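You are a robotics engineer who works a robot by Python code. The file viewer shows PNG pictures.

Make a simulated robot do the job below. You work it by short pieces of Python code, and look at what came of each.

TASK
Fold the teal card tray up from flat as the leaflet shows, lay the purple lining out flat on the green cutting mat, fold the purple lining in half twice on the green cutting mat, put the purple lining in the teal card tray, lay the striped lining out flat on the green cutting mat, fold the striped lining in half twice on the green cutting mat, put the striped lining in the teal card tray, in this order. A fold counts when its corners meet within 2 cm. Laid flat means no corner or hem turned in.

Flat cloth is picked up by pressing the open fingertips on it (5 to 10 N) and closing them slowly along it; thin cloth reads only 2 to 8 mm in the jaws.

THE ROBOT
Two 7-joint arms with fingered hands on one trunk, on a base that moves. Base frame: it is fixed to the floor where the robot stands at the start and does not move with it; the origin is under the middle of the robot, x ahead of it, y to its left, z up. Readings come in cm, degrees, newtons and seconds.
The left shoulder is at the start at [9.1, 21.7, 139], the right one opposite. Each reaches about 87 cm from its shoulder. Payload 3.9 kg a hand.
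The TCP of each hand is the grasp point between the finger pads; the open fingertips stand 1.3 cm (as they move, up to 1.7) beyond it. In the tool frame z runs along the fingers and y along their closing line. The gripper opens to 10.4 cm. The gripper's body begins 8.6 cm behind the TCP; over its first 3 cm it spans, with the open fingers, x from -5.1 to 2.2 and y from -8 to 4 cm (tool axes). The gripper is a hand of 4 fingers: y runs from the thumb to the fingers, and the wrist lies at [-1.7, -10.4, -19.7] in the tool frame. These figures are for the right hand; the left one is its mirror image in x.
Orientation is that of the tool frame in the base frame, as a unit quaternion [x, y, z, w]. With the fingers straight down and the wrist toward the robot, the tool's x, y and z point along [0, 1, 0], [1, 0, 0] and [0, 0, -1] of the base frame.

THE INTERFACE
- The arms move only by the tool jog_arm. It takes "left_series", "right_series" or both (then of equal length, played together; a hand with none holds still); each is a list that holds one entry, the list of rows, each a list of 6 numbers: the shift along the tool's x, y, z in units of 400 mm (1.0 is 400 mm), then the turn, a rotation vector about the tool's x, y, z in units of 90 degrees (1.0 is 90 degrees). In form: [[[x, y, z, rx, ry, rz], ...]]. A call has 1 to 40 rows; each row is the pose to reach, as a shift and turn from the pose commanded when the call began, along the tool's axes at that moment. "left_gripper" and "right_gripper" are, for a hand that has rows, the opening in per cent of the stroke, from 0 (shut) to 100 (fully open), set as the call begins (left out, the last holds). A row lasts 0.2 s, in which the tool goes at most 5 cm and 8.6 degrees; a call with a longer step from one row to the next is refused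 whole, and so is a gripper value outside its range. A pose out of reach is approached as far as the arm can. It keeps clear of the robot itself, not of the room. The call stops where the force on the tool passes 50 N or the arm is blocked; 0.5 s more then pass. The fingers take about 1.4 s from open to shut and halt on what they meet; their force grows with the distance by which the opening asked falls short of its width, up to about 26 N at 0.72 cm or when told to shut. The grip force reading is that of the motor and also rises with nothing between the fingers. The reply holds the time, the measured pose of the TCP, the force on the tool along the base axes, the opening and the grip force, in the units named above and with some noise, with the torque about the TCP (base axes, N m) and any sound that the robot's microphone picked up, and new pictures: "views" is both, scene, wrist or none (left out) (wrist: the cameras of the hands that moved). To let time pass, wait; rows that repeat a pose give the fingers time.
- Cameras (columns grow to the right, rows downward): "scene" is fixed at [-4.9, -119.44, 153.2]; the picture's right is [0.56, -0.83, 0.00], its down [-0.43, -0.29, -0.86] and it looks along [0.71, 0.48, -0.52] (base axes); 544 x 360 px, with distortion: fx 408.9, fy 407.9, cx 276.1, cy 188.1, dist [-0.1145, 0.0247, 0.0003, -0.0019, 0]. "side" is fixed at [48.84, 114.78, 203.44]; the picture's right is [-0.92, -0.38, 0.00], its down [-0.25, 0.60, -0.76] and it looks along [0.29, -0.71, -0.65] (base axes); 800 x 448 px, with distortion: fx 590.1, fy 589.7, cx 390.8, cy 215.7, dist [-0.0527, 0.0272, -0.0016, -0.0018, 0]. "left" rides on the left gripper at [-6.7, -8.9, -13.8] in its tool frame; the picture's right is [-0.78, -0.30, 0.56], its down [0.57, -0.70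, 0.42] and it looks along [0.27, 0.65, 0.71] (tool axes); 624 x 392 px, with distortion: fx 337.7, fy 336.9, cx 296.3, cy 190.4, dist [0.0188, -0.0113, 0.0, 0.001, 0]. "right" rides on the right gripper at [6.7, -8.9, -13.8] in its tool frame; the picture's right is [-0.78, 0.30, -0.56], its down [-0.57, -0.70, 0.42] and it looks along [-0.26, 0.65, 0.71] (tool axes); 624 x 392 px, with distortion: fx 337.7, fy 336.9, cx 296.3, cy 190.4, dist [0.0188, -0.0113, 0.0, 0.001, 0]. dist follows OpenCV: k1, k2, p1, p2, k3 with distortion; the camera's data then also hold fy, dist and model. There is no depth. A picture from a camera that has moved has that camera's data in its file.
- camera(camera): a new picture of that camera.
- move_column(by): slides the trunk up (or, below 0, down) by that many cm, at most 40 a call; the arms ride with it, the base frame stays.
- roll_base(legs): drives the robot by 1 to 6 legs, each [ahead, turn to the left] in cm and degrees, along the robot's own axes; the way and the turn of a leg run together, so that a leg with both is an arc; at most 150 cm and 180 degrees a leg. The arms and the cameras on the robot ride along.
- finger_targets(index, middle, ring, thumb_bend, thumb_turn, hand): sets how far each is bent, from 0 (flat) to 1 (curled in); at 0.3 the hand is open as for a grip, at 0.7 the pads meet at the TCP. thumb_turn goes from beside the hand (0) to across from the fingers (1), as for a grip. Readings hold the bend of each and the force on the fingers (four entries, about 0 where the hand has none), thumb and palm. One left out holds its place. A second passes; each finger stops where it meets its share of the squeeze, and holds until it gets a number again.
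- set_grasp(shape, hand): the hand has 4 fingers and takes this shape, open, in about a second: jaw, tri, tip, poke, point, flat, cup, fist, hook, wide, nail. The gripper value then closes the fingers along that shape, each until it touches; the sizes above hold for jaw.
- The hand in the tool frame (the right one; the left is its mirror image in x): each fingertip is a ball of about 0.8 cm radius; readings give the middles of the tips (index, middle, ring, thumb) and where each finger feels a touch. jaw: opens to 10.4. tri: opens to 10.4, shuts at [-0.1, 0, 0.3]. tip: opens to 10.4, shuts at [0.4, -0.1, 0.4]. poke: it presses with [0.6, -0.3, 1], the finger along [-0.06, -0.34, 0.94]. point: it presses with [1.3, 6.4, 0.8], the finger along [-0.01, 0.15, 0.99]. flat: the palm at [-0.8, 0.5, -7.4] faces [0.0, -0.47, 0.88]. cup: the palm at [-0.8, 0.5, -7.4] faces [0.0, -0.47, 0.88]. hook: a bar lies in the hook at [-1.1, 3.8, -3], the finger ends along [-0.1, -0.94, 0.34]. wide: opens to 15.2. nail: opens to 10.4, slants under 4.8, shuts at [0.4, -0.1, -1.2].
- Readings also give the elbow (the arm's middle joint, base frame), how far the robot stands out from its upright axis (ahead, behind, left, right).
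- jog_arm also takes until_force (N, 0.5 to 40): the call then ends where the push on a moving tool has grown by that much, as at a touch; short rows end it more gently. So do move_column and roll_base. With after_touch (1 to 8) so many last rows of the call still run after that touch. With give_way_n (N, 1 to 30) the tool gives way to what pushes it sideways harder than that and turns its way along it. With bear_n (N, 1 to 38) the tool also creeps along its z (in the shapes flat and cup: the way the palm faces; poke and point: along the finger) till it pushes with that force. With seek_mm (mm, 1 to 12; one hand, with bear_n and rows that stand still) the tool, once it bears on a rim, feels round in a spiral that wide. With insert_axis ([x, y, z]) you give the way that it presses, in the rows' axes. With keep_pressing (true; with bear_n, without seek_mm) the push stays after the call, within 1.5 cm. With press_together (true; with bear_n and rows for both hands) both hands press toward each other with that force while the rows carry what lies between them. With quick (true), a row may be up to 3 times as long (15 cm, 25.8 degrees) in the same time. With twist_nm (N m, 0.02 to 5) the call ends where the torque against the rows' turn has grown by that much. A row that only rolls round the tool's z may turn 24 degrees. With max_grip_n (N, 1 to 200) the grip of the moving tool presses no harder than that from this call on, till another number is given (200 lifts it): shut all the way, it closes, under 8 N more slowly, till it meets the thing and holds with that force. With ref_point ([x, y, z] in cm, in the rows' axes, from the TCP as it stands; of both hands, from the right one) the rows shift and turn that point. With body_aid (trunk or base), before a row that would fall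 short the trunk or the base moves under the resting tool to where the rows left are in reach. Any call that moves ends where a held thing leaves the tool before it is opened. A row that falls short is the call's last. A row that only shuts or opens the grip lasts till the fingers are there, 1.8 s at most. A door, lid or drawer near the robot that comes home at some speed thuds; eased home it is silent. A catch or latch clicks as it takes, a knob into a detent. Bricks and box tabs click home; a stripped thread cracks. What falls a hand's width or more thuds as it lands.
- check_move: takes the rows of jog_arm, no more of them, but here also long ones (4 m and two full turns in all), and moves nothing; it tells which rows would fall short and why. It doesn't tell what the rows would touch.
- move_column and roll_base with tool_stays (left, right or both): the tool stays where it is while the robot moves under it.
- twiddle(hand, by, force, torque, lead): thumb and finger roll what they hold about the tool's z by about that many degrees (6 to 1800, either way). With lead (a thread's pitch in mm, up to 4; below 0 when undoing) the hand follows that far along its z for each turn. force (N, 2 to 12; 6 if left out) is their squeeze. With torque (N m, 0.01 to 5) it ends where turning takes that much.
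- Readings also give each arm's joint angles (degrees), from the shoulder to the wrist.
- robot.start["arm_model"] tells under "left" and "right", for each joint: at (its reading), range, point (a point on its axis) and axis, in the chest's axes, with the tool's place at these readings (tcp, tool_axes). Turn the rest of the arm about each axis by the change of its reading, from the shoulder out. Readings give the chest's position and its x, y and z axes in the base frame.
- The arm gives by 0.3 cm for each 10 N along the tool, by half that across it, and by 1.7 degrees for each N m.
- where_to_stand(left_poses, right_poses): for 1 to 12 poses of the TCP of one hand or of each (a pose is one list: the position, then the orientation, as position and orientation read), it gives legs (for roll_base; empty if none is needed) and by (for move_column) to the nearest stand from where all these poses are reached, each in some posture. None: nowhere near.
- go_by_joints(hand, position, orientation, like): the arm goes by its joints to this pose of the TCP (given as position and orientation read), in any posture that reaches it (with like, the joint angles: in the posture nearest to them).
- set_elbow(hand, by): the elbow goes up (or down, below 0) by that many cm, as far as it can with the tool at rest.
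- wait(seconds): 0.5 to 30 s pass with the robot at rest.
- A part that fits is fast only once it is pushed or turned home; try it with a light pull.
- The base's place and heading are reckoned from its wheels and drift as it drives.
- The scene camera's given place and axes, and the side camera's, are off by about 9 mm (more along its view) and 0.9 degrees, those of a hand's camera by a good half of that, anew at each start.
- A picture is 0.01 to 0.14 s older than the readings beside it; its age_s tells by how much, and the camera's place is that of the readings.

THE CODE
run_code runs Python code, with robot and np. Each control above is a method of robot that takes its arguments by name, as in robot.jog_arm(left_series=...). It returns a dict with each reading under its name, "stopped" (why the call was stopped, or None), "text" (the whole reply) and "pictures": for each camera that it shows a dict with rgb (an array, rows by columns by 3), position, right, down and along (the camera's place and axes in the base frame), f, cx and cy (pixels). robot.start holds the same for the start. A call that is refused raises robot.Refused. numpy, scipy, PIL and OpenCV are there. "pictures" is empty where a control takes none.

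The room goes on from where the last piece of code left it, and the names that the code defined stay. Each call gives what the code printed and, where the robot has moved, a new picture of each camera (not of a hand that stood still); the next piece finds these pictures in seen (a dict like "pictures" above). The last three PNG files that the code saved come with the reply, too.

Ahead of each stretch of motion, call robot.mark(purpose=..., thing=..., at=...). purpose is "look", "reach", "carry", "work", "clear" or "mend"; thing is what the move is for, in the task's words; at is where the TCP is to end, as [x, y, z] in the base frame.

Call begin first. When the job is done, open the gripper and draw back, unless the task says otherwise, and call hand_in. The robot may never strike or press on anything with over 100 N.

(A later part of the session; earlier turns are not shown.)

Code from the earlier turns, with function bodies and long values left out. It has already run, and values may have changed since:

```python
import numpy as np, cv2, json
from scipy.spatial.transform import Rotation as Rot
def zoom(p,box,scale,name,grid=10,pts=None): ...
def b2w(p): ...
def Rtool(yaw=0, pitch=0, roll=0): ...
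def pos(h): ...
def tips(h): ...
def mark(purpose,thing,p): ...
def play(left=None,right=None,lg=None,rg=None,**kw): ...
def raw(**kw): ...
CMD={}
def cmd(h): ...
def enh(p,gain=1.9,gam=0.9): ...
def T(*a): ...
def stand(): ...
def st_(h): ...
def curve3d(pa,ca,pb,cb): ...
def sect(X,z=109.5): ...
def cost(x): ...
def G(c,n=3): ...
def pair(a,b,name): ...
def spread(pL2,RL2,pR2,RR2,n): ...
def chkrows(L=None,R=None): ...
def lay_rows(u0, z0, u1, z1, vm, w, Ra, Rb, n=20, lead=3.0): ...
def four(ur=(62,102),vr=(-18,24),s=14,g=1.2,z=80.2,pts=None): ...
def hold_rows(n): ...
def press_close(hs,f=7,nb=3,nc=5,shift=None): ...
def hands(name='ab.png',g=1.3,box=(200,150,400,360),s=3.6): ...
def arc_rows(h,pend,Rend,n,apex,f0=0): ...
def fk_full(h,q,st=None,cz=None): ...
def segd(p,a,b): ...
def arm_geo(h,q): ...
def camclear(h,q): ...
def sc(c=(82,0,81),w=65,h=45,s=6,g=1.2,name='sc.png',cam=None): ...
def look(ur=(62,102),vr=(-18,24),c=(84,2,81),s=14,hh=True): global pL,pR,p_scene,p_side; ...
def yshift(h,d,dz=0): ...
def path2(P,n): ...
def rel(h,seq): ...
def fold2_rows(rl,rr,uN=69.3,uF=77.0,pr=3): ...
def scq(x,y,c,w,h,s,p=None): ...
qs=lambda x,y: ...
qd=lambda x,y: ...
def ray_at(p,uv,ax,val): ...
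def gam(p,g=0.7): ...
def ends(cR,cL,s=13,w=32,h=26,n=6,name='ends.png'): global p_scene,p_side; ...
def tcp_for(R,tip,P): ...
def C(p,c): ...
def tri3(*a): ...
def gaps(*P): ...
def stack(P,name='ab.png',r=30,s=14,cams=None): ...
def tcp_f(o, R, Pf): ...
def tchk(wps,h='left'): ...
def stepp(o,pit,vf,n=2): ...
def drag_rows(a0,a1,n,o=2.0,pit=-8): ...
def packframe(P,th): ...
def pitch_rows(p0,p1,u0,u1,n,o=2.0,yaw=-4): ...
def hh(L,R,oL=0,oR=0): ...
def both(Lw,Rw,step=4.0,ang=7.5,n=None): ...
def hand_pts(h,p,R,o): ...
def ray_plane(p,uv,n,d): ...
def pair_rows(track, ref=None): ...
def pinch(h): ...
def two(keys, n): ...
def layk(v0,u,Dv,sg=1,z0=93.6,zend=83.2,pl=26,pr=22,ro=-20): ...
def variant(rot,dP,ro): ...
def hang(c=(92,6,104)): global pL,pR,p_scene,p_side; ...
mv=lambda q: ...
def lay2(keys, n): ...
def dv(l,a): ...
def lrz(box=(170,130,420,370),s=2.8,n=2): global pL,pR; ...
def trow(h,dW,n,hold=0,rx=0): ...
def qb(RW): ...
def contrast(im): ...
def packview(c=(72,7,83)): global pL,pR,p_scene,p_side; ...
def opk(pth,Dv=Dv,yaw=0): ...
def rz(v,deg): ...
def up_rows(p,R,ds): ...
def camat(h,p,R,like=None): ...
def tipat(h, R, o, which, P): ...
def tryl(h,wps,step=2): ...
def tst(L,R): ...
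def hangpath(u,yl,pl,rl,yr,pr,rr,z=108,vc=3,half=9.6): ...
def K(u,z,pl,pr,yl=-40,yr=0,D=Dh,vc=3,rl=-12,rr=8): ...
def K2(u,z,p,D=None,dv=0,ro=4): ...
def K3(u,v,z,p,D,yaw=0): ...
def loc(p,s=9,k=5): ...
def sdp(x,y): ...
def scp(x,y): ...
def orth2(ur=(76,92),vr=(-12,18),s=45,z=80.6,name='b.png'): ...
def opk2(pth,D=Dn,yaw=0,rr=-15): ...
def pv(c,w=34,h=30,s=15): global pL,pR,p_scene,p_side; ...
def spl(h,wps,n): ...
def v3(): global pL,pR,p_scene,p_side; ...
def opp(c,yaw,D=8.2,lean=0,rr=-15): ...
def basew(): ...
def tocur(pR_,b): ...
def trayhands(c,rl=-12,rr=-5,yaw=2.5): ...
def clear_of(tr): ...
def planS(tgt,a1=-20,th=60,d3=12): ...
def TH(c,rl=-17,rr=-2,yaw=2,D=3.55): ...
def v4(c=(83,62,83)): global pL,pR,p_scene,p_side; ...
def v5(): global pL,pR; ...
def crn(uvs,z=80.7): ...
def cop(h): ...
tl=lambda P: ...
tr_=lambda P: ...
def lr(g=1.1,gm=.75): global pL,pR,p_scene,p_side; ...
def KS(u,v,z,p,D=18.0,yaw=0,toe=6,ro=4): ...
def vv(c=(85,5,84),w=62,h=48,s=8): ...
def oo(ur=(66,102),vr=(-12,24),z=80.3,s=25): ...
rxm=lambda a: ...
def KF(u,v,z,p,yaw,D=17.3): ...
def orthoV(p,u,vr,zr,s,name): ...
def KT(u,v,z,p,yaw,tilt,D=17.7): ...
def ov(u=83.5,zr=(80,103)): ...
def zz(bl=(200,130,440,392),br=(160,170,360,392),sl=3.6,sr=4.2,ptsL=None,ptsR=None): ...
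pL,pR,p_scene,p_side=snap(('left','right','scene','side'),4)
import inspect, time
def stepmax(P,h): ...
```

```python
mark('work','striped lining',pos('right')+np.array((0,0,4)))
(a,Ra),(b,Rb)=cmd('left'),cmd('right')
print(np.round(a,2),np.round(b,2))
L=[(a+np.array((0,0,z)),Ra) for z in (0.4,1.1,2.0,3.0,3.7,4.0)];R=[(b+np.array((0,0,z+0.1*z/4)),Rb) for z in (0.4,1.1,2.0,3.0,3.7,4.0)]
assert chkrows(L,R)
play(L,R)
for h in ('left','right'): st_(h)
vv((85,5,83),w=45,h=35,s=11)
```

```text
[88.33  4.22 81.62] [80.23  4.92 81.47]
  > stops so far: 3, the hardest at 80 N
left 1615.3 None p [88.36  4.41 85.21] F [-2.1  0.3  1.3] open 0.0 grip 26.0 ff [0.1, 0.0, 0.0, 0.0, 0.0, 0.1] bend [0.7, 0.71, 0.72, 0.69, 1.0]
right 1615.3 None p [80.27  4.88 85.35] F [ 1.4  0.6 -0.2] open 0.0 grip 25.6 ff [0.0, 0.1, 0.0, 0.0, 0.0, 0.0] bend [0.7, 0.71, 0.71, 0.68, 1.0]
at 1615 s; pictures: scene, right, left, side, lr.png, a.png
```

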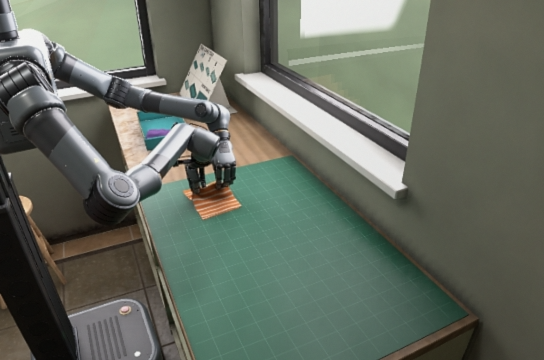

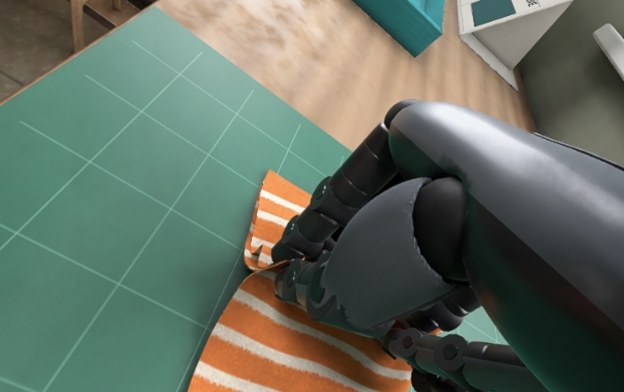

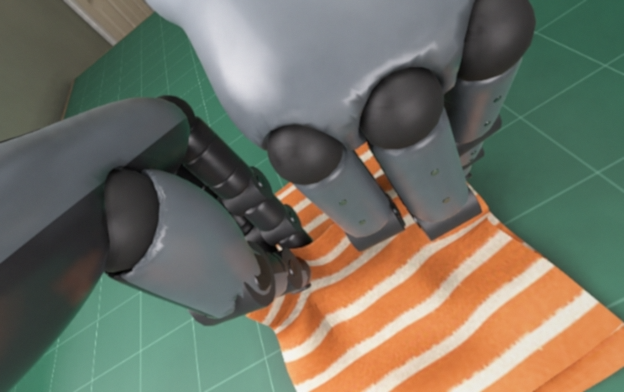

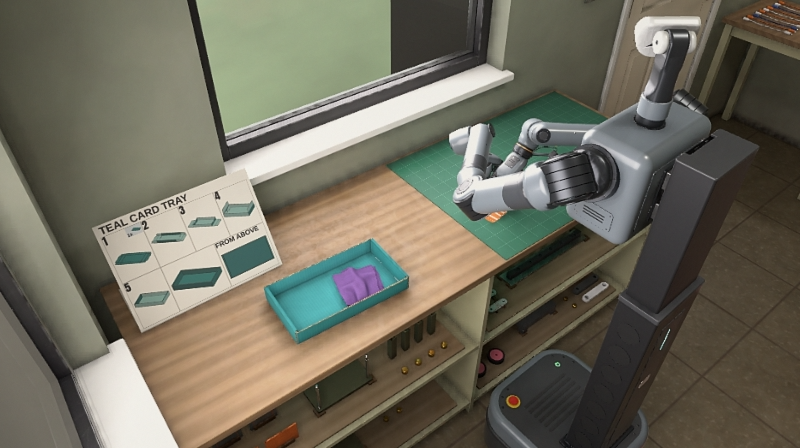

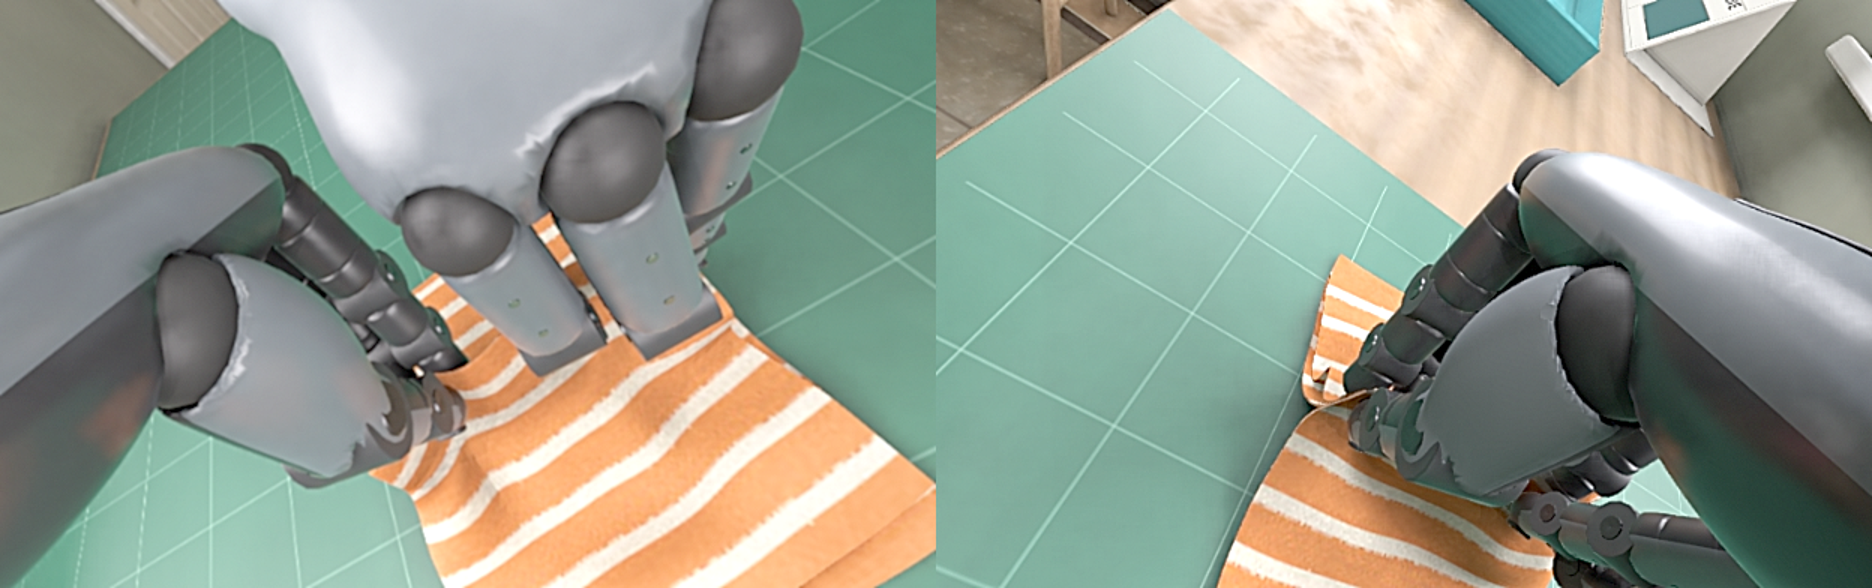

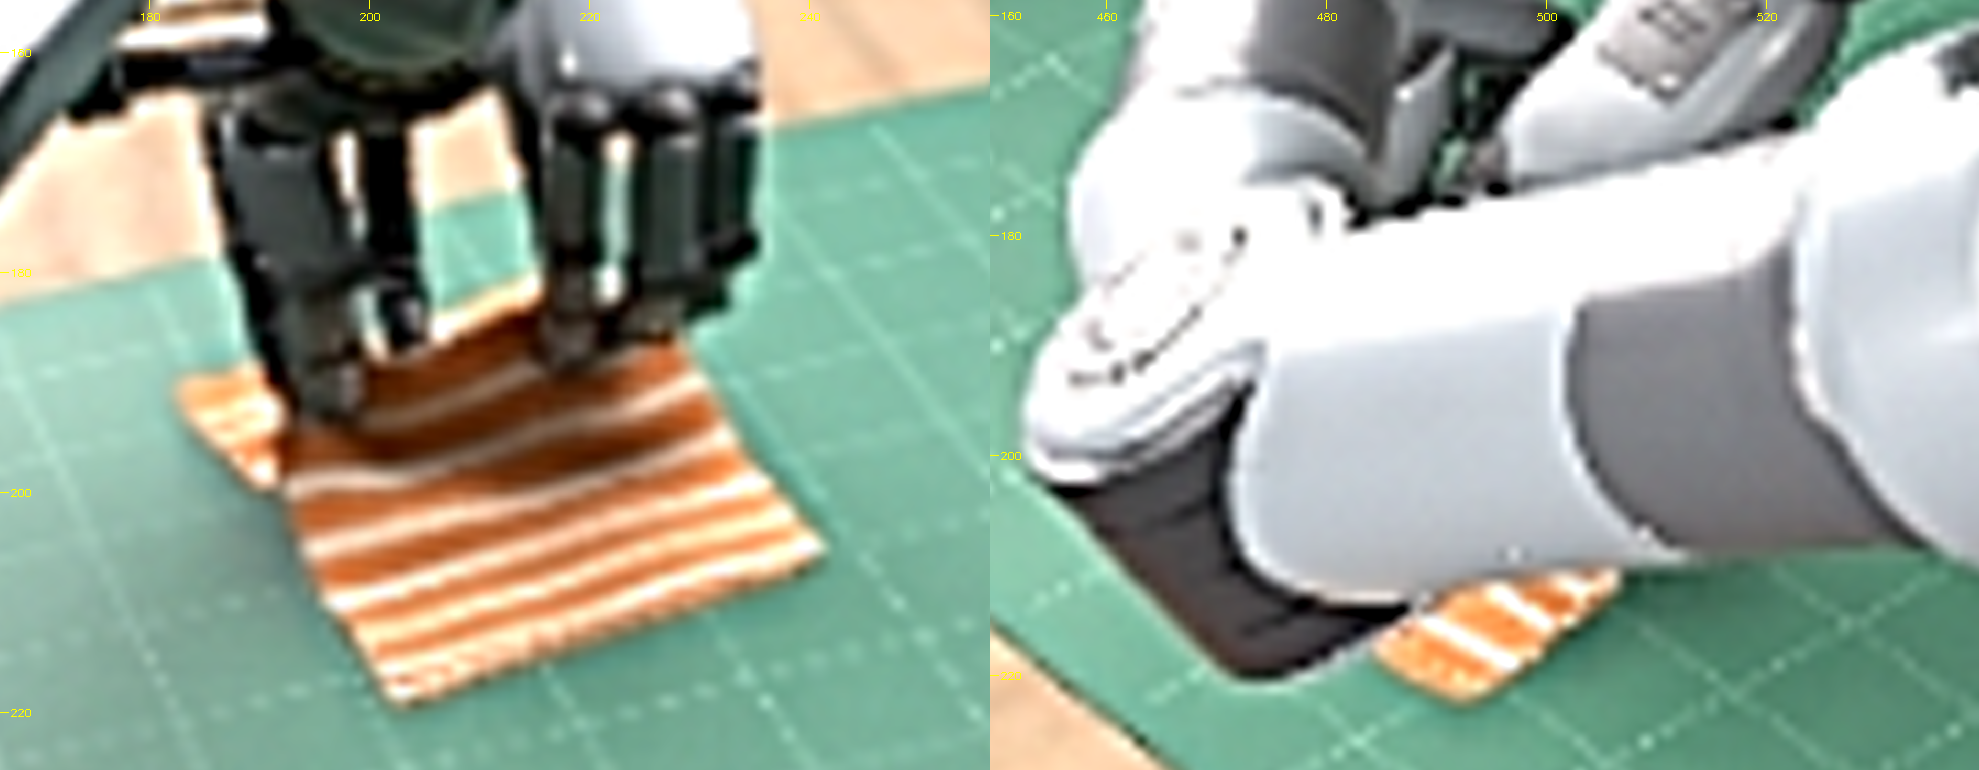

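```python
zz((230,180,624,392),(180,150,340,392),3,4)
```

```text
at 1615 s; pictures: hb.png
```

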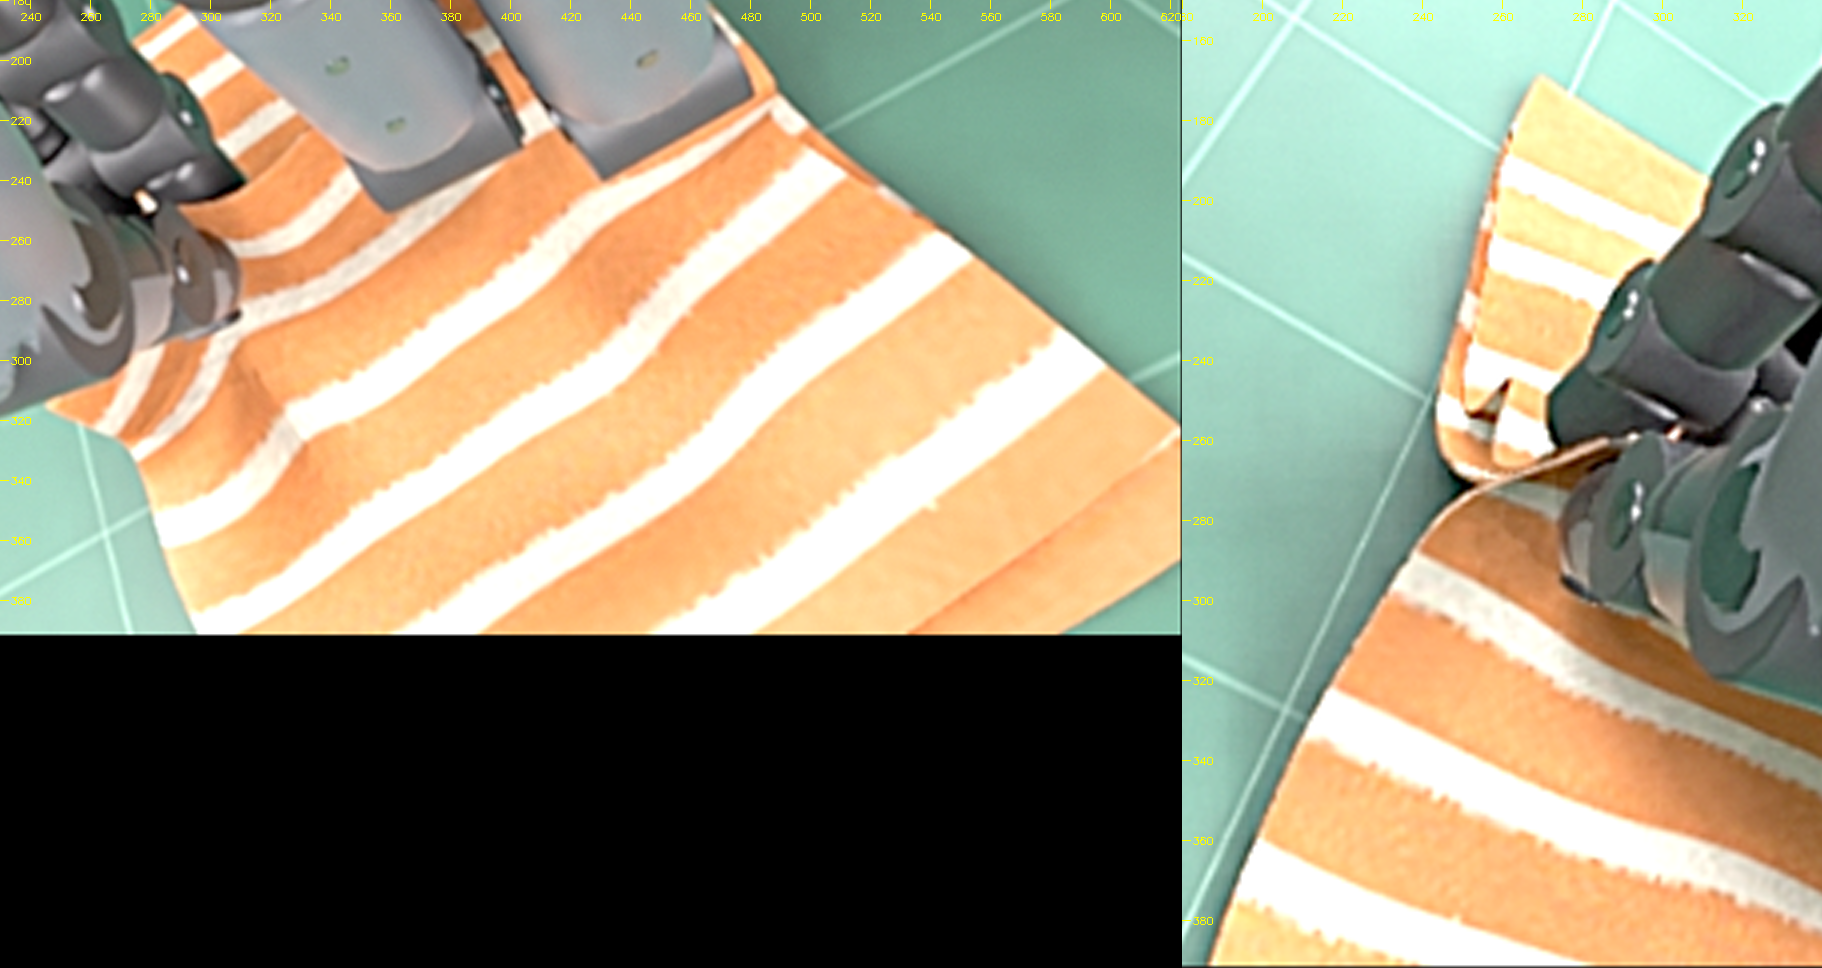

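```python
(a,Ra),(b,Rb)=cmd('left'),cmd('right')
tL=(np.array((88.2,4.35,94.0)),Ra);tR=(np.array((80.3,4.75,94.0)),Rb)
L=spl('left',[tL],11);R=spl('right',[tR],11)
print(min(hh(L,R,0.3,0.3)));assert chkrows(L,R)
mark('work','striped lining',tR[0])
play(L,R)
for h in ('left','right'): st_(h)
vv((85,5,87),w=45,h=35,s=11)
```

```text
(1.3, 7, 32)
  > stops so far: 3, the hardest at 80 N
left 1618.0 None p [88.18  4.13 94.14] F [-1.6  0.6 -0.4] open 0.0 grip 26.3 ff [0.0, 0.0, 0.0, 0.1, 0.1, 0.0] bend [0.7, 0.71, 0.72, 0.69, 1.0]
right 1618.0 None p [80.19  4.48 94.1 ] F [ 0.8  0.2 -0.3] open 0.0 grip 26.2 ff [0.0, 0.1, 0.1, 0.0, 0.0, 0.0] bend [0.7, 0.71, 0.71, 0.68, 1.0]
at 1619 s; pictures: scene, right, left, side, lr.png, a.png
```

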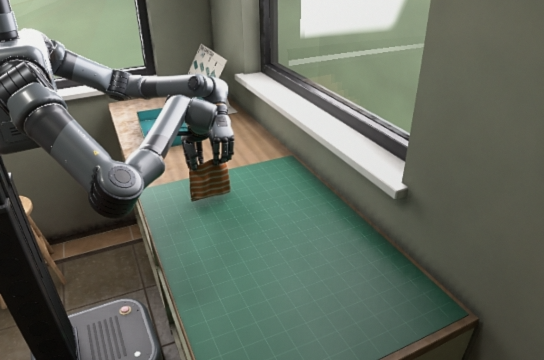

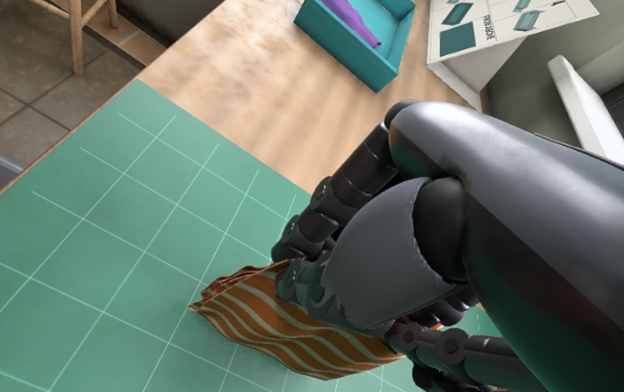

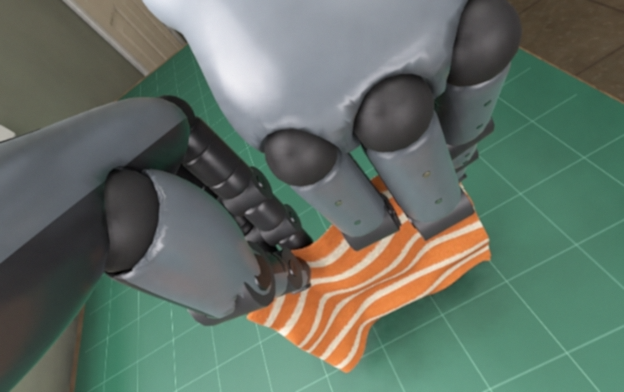

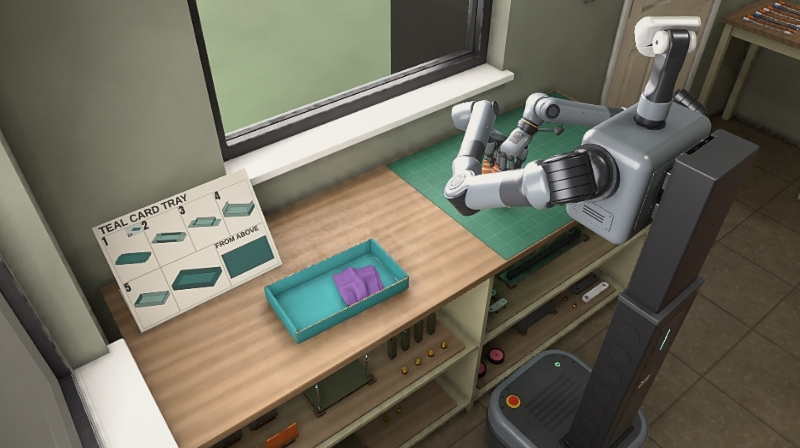

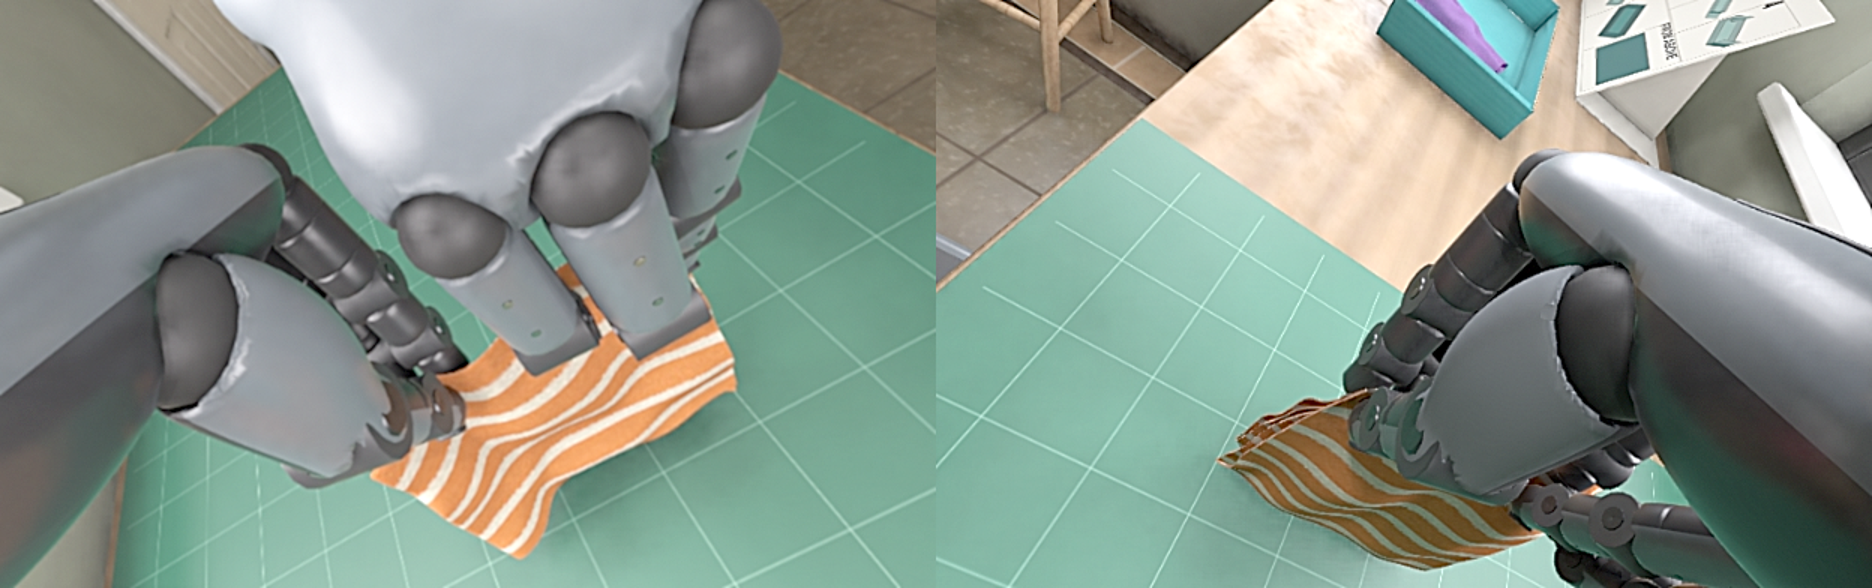

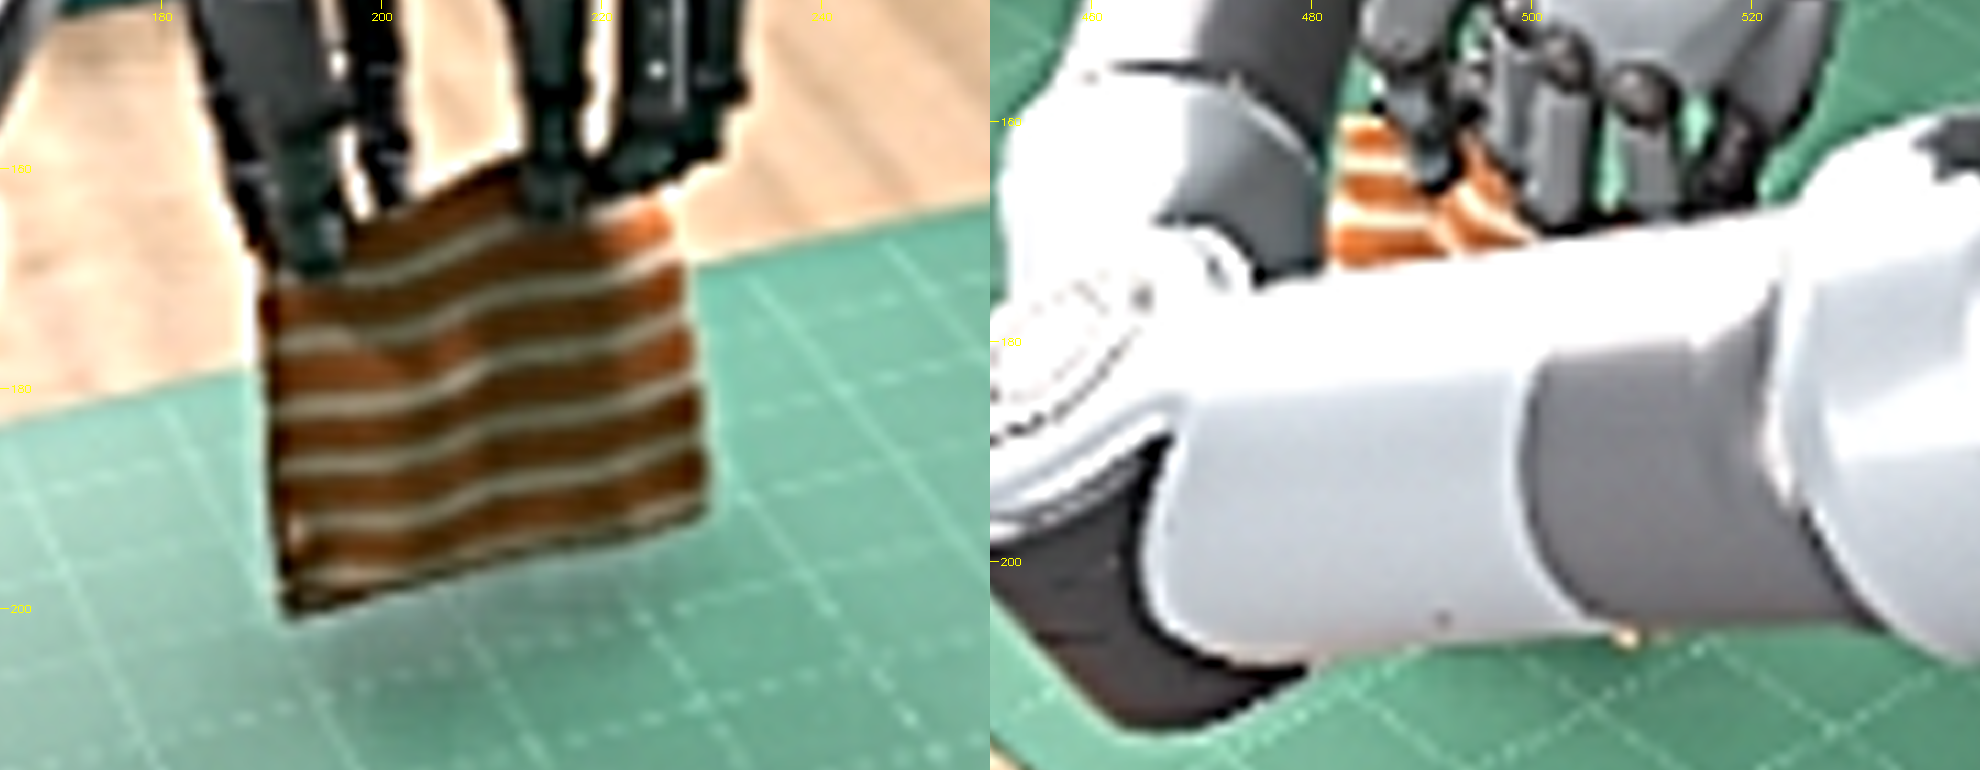

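```python
zz((320,200,520,392),(170,240,300,350),4,8)
```

```text
at 1619 s; pictures: hb.png
```

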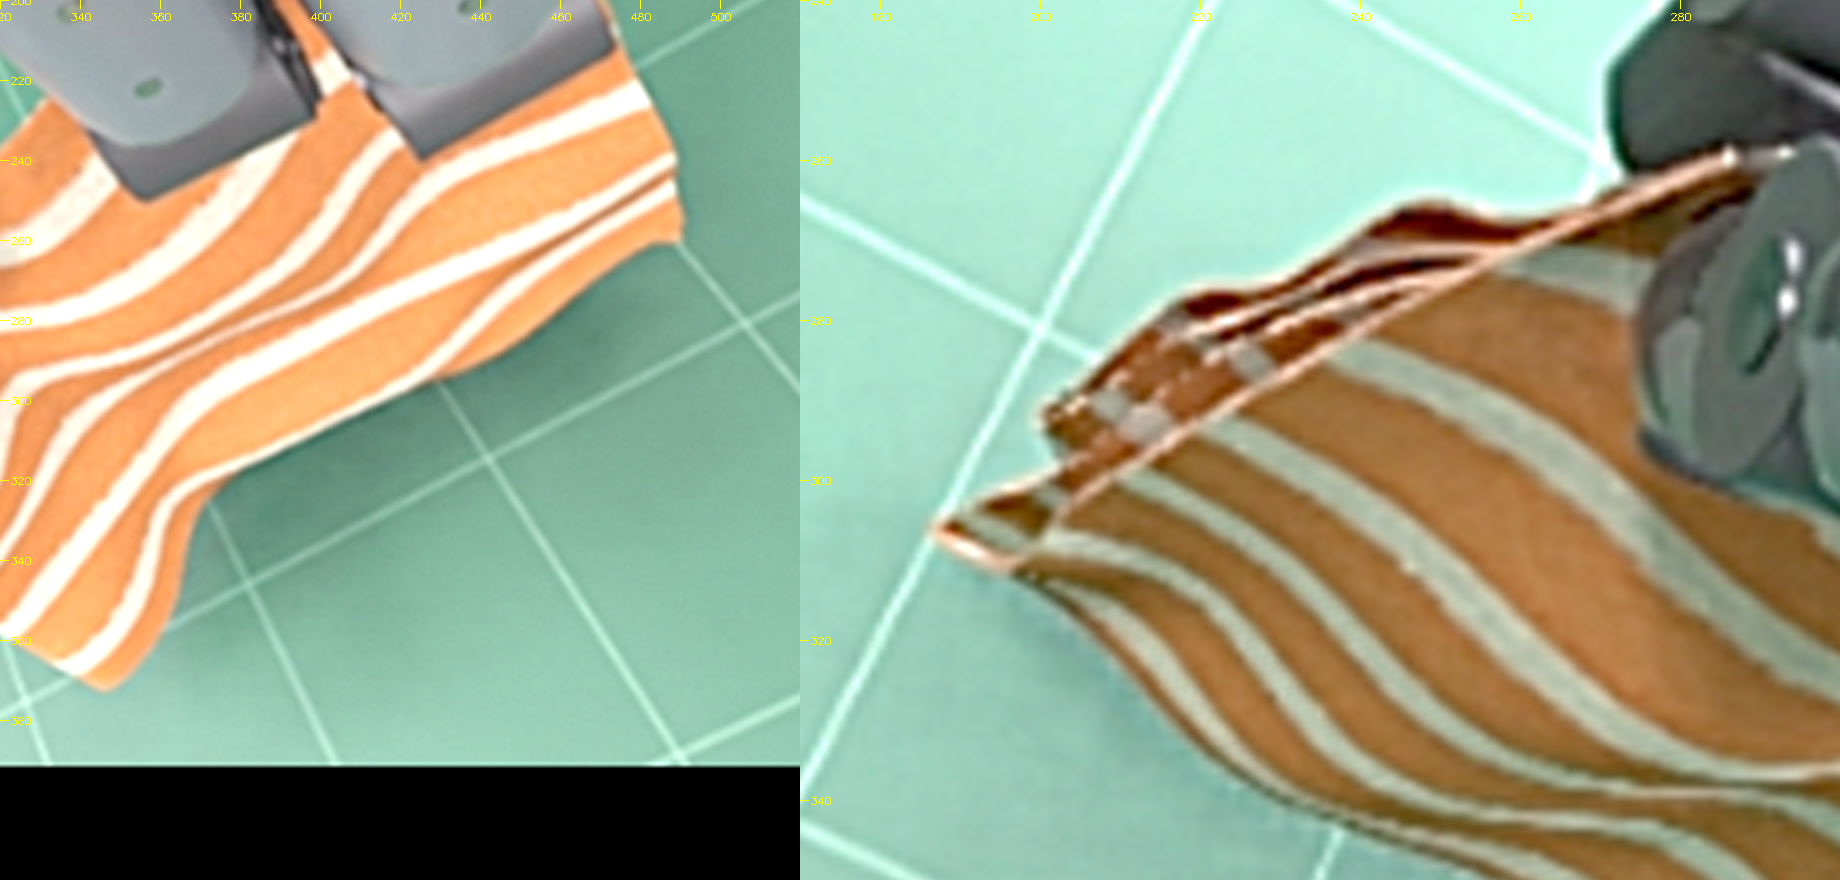

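```python
print('left half near',T((pL,(490,260)),(pR,(200,292))))
print('right half near',T((p_scene,(191.7,201)),(pR,(186.5,306))))
print('far',T((p_scene,(229.8,191)),(pL,(346,372))))
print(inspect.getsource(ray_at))
for z in (81.5,82,82.5,83): print(z,np.round(b2w(ray_at(pR,(186.5,306),z)),1),np.round(b2w(ray_at(pR,(200,292),z)),1),np.round(b2w(ray_at(pL,(490,260),z)),1),np.round(b2w(ray_at(pL,(346,372),z)),1))
```

```text
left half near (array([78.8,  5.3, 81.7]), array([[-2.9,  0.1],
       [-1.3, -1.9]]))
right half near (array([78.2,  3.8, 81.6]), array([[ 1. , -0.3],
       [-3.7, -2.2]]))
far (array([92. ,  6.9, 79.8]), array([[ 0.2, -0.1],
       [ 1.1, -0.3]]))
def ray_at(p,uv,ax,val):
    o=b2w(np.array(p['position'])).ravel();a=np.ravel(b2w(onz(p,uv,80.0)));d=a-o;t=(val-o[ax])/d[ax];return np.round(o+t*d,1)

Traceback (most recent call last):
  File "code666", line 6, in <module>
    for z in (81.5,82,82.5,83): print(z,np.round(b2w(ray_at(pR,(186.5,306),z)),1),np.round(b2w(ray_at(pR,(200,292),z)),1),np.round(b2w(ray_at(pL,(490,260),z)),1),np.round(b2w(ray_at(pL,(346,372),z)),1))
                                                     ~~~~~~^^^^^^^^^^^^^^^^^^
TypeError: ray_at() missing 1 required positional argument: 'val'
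at 1619 s; pictures: none, as the robot has not moved
```

```python
(a,Ra),(b,Rb)=cmd('left'),cmd('right')
def KO(v,z,lean,u=84.25,D=8.0,yaw=-1.5,rl=-6,rr=1.5):
    d=Rot.from_euler('z',yaw,degrees=True).apply((D,-0.2,0))
    return ((u,v,z),d,Rtool(-90+yaw,0.8+lean,rl),Rtool(90+yaw,0.8-lean,rr))
keys=[KO(5.6,92.6,1.5),KO(8.5,90.0,5),KO(13.0,86.4,9),KO(16.2,83.9,11.5),KO(17.5,82.85,12)]
L,R=lay2(keys,20)
tst(L,R);print(stepmax(L,'left'),stepmax(R,'right'));print(hh(L,R,0.3,0.3)[::3],hh(L[-1:],R[-1:],3.2,3.2))
```

```text
20 [] (1.4, 7, 32) 8.0
(np.float64(1.0420900406531068), np.float64(0.8796960247336102)) (np.float64(1.0420900406531068), np.float64(0.8796960247336095))
[(1.4, 7, 32), (1.4, 7, 32), (1.4, 7, 32), (1.4, 7, 32), (1.4, 7, 32), (1.4, 7, 32), (1.4, 7, 32)] [(1.4, 7, 32)]
at 1619 s; pictures: scene, side
```

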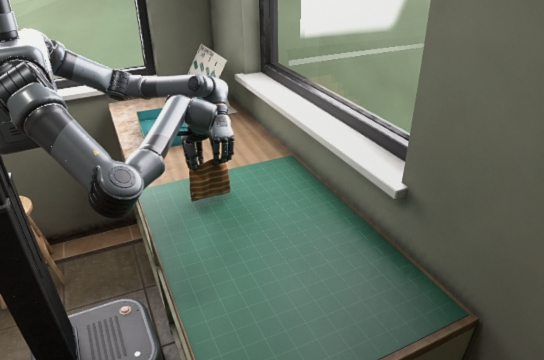

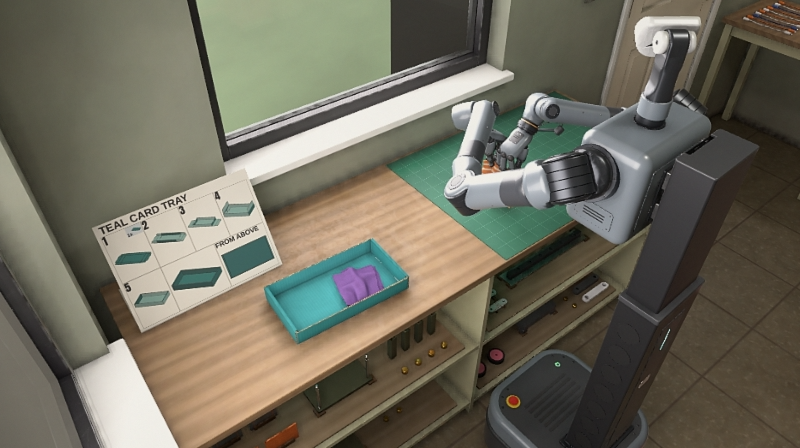

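```python
keys=[KO(5.5,92.7,1.5),KO(8.0,91.1,4),KO(10.6,89.0,6.5),KO(14.0,86.1,9.5),KO(16.5,83.9,11.5),KO(17.6,82.9,12)]
L,R=lay2(keys,21)
assert chkrows(L,R)
mark('work','striped lining',R[-1][0])
play(L[:11],R[:11])
Lrest,Rrest=L[11:],R[11:]
for h in ('left','right'): st_(h)
vv((85,8,85),w=45,h=35,s=11)
```

```text
> stops so far: 3, the hardest at 80 N
left 1621.2 None p [88.32 11.42 88.31] F [-1.  -0.6  0.3] open 0.0 grip 25.8 ff [0.0, 0.1, 0.0, 0.1, 0.0, 0.0] bend [0.7, 0.71, 0.72, 0.69, 1.0]
right 1621.2 None p [80.39 11.72 88.24] F [ 1.4  0.1 -0.3] open 0.0 grip 25.6 ff [0.0, 0.0, 0.0, 0.1, 0.0, 0.0] bend [0.7, 0.71, 0.71, 0.68, 1.0]
at 1621 s; pictures: scene, right, left, side, lr.png, a.png
```

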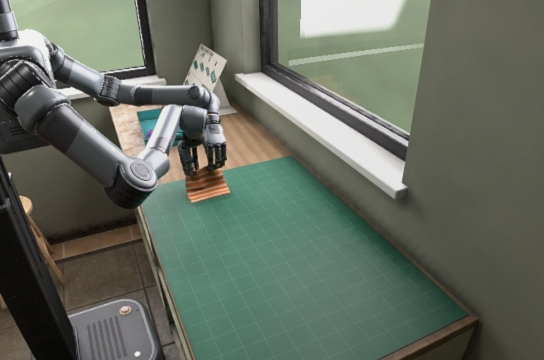

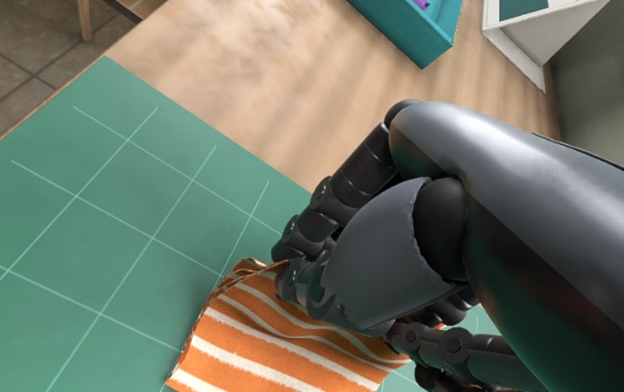

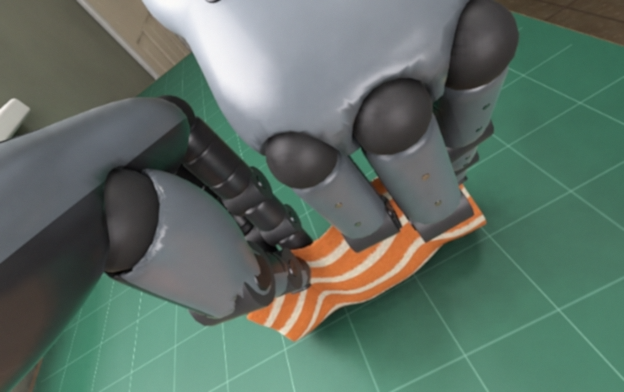

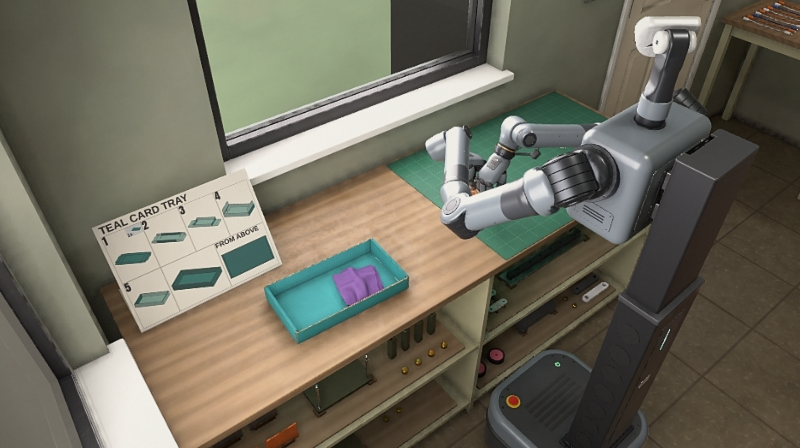

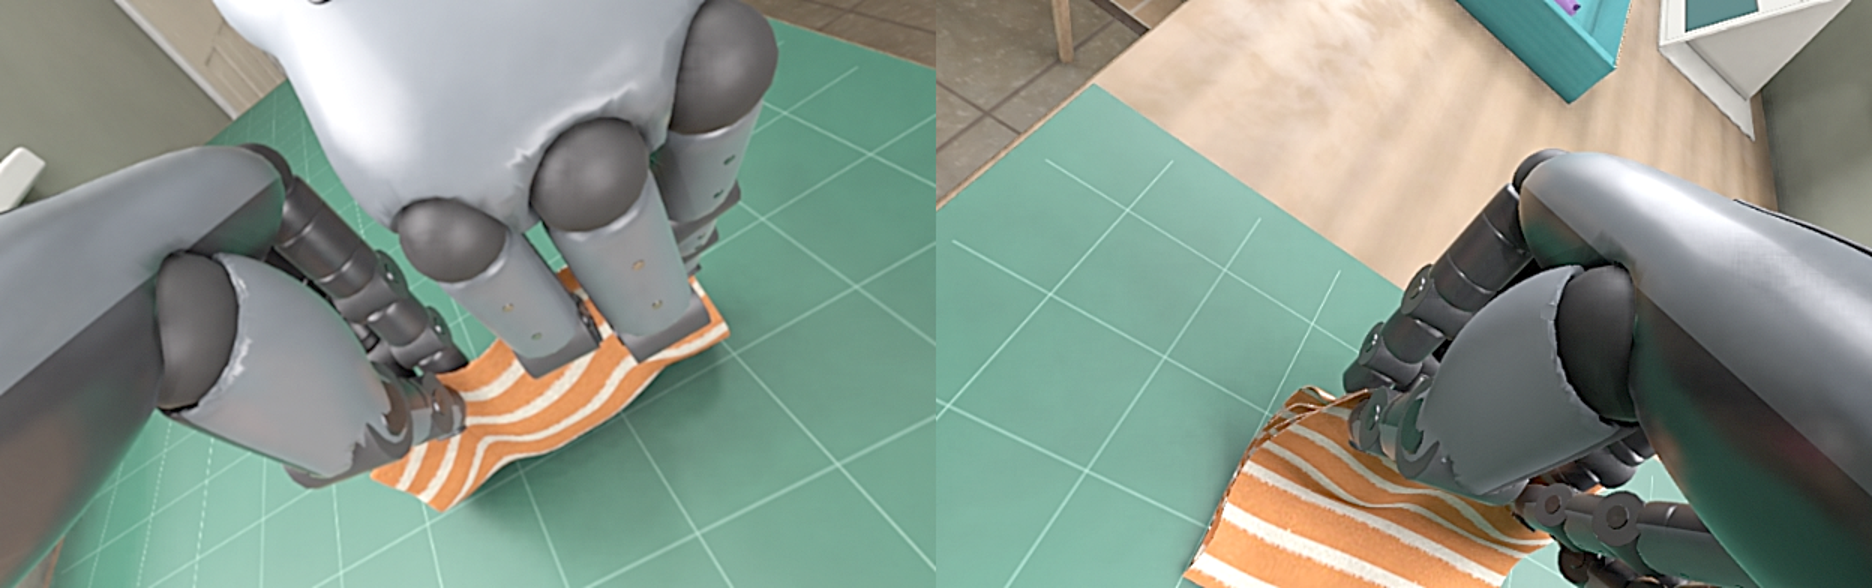

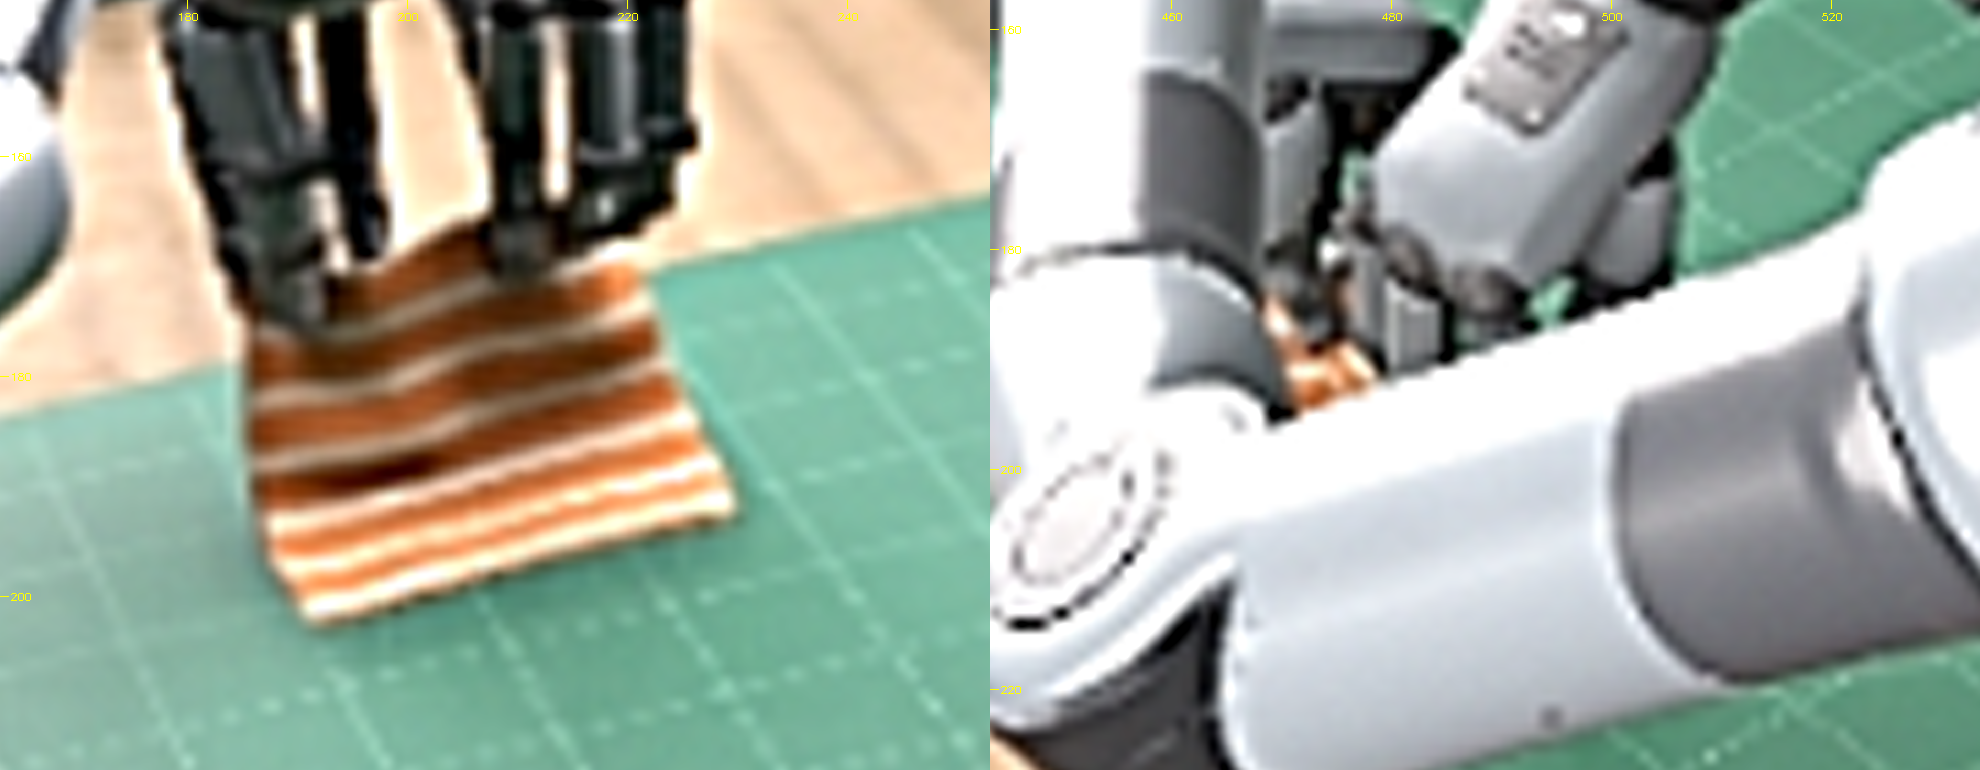

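```python
zoom(gam(enh(pR,1.5),.75),(150,240,300,392),7,'z.png',20)
```

```text
at 1621 s; pictures: z.png
```

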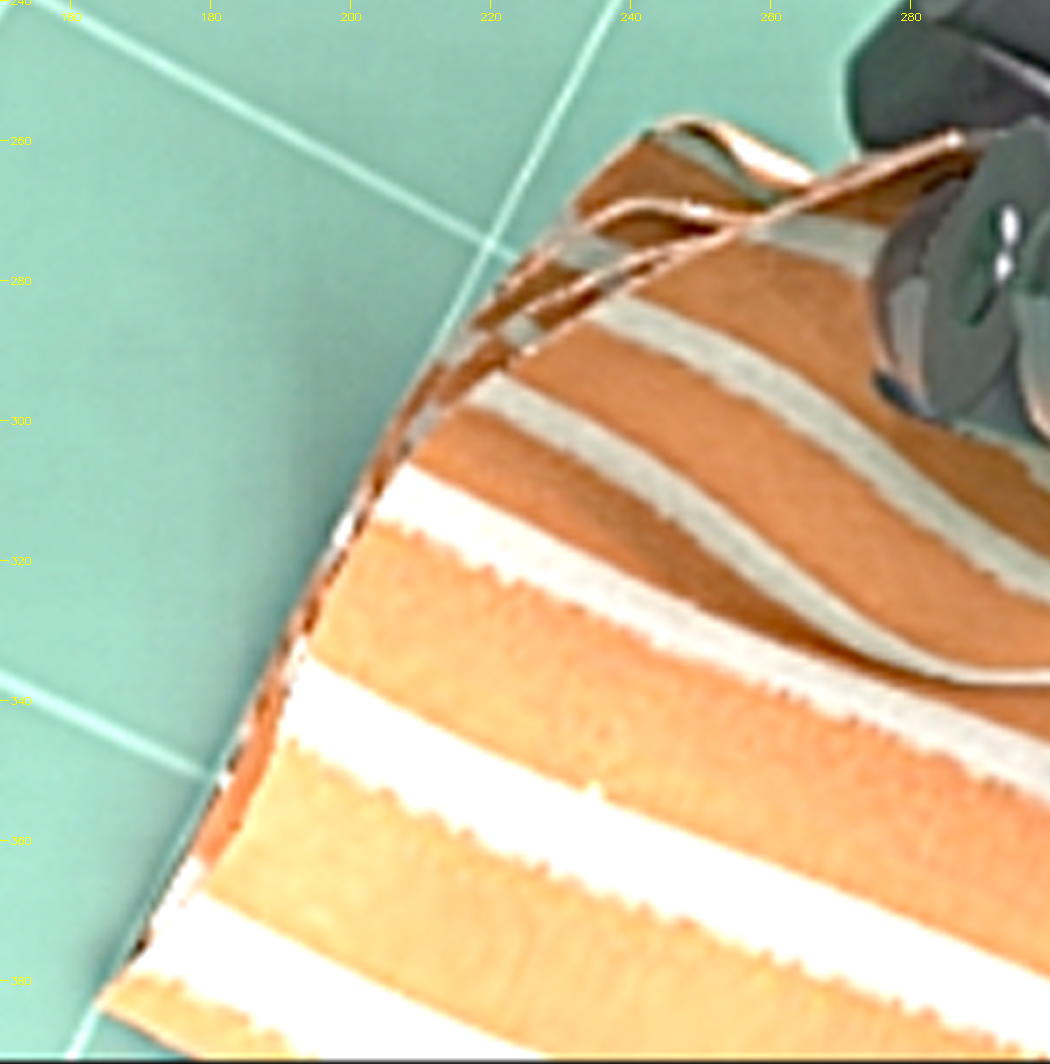

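```python
assert chkrows(Lrest,Rrest)
play(Lrest,Rrest)
for h in ('left','right'): st_(h)
vv((85,11,82),w=45,h=35,s=11)
```

```text
> stops so far: 3, the hardest at 80 N
left 1623.9 None p [88.12 17.39 82.91] F [0.  0.4 0. ] open 0.0 grip 25.6 ff [0.1, 0.0, 0.1, 0.1, 0.1, 0.0] bend [0.7, 0.71, 0.72, 0.69, 1.0]
right 1623.9 None p [80.25 17.9  82.96] F [0.2 0.1 0.4] open 0.0 grip 26.0 ff [0.0, 0.0, 0.1, 0.0, 0.0, 0.0] bend [0.7, 0.71, 0.71, 0.68, 1.0]
at 1624 s; pictures: scene, right, left, side, lr.png, a.png
```

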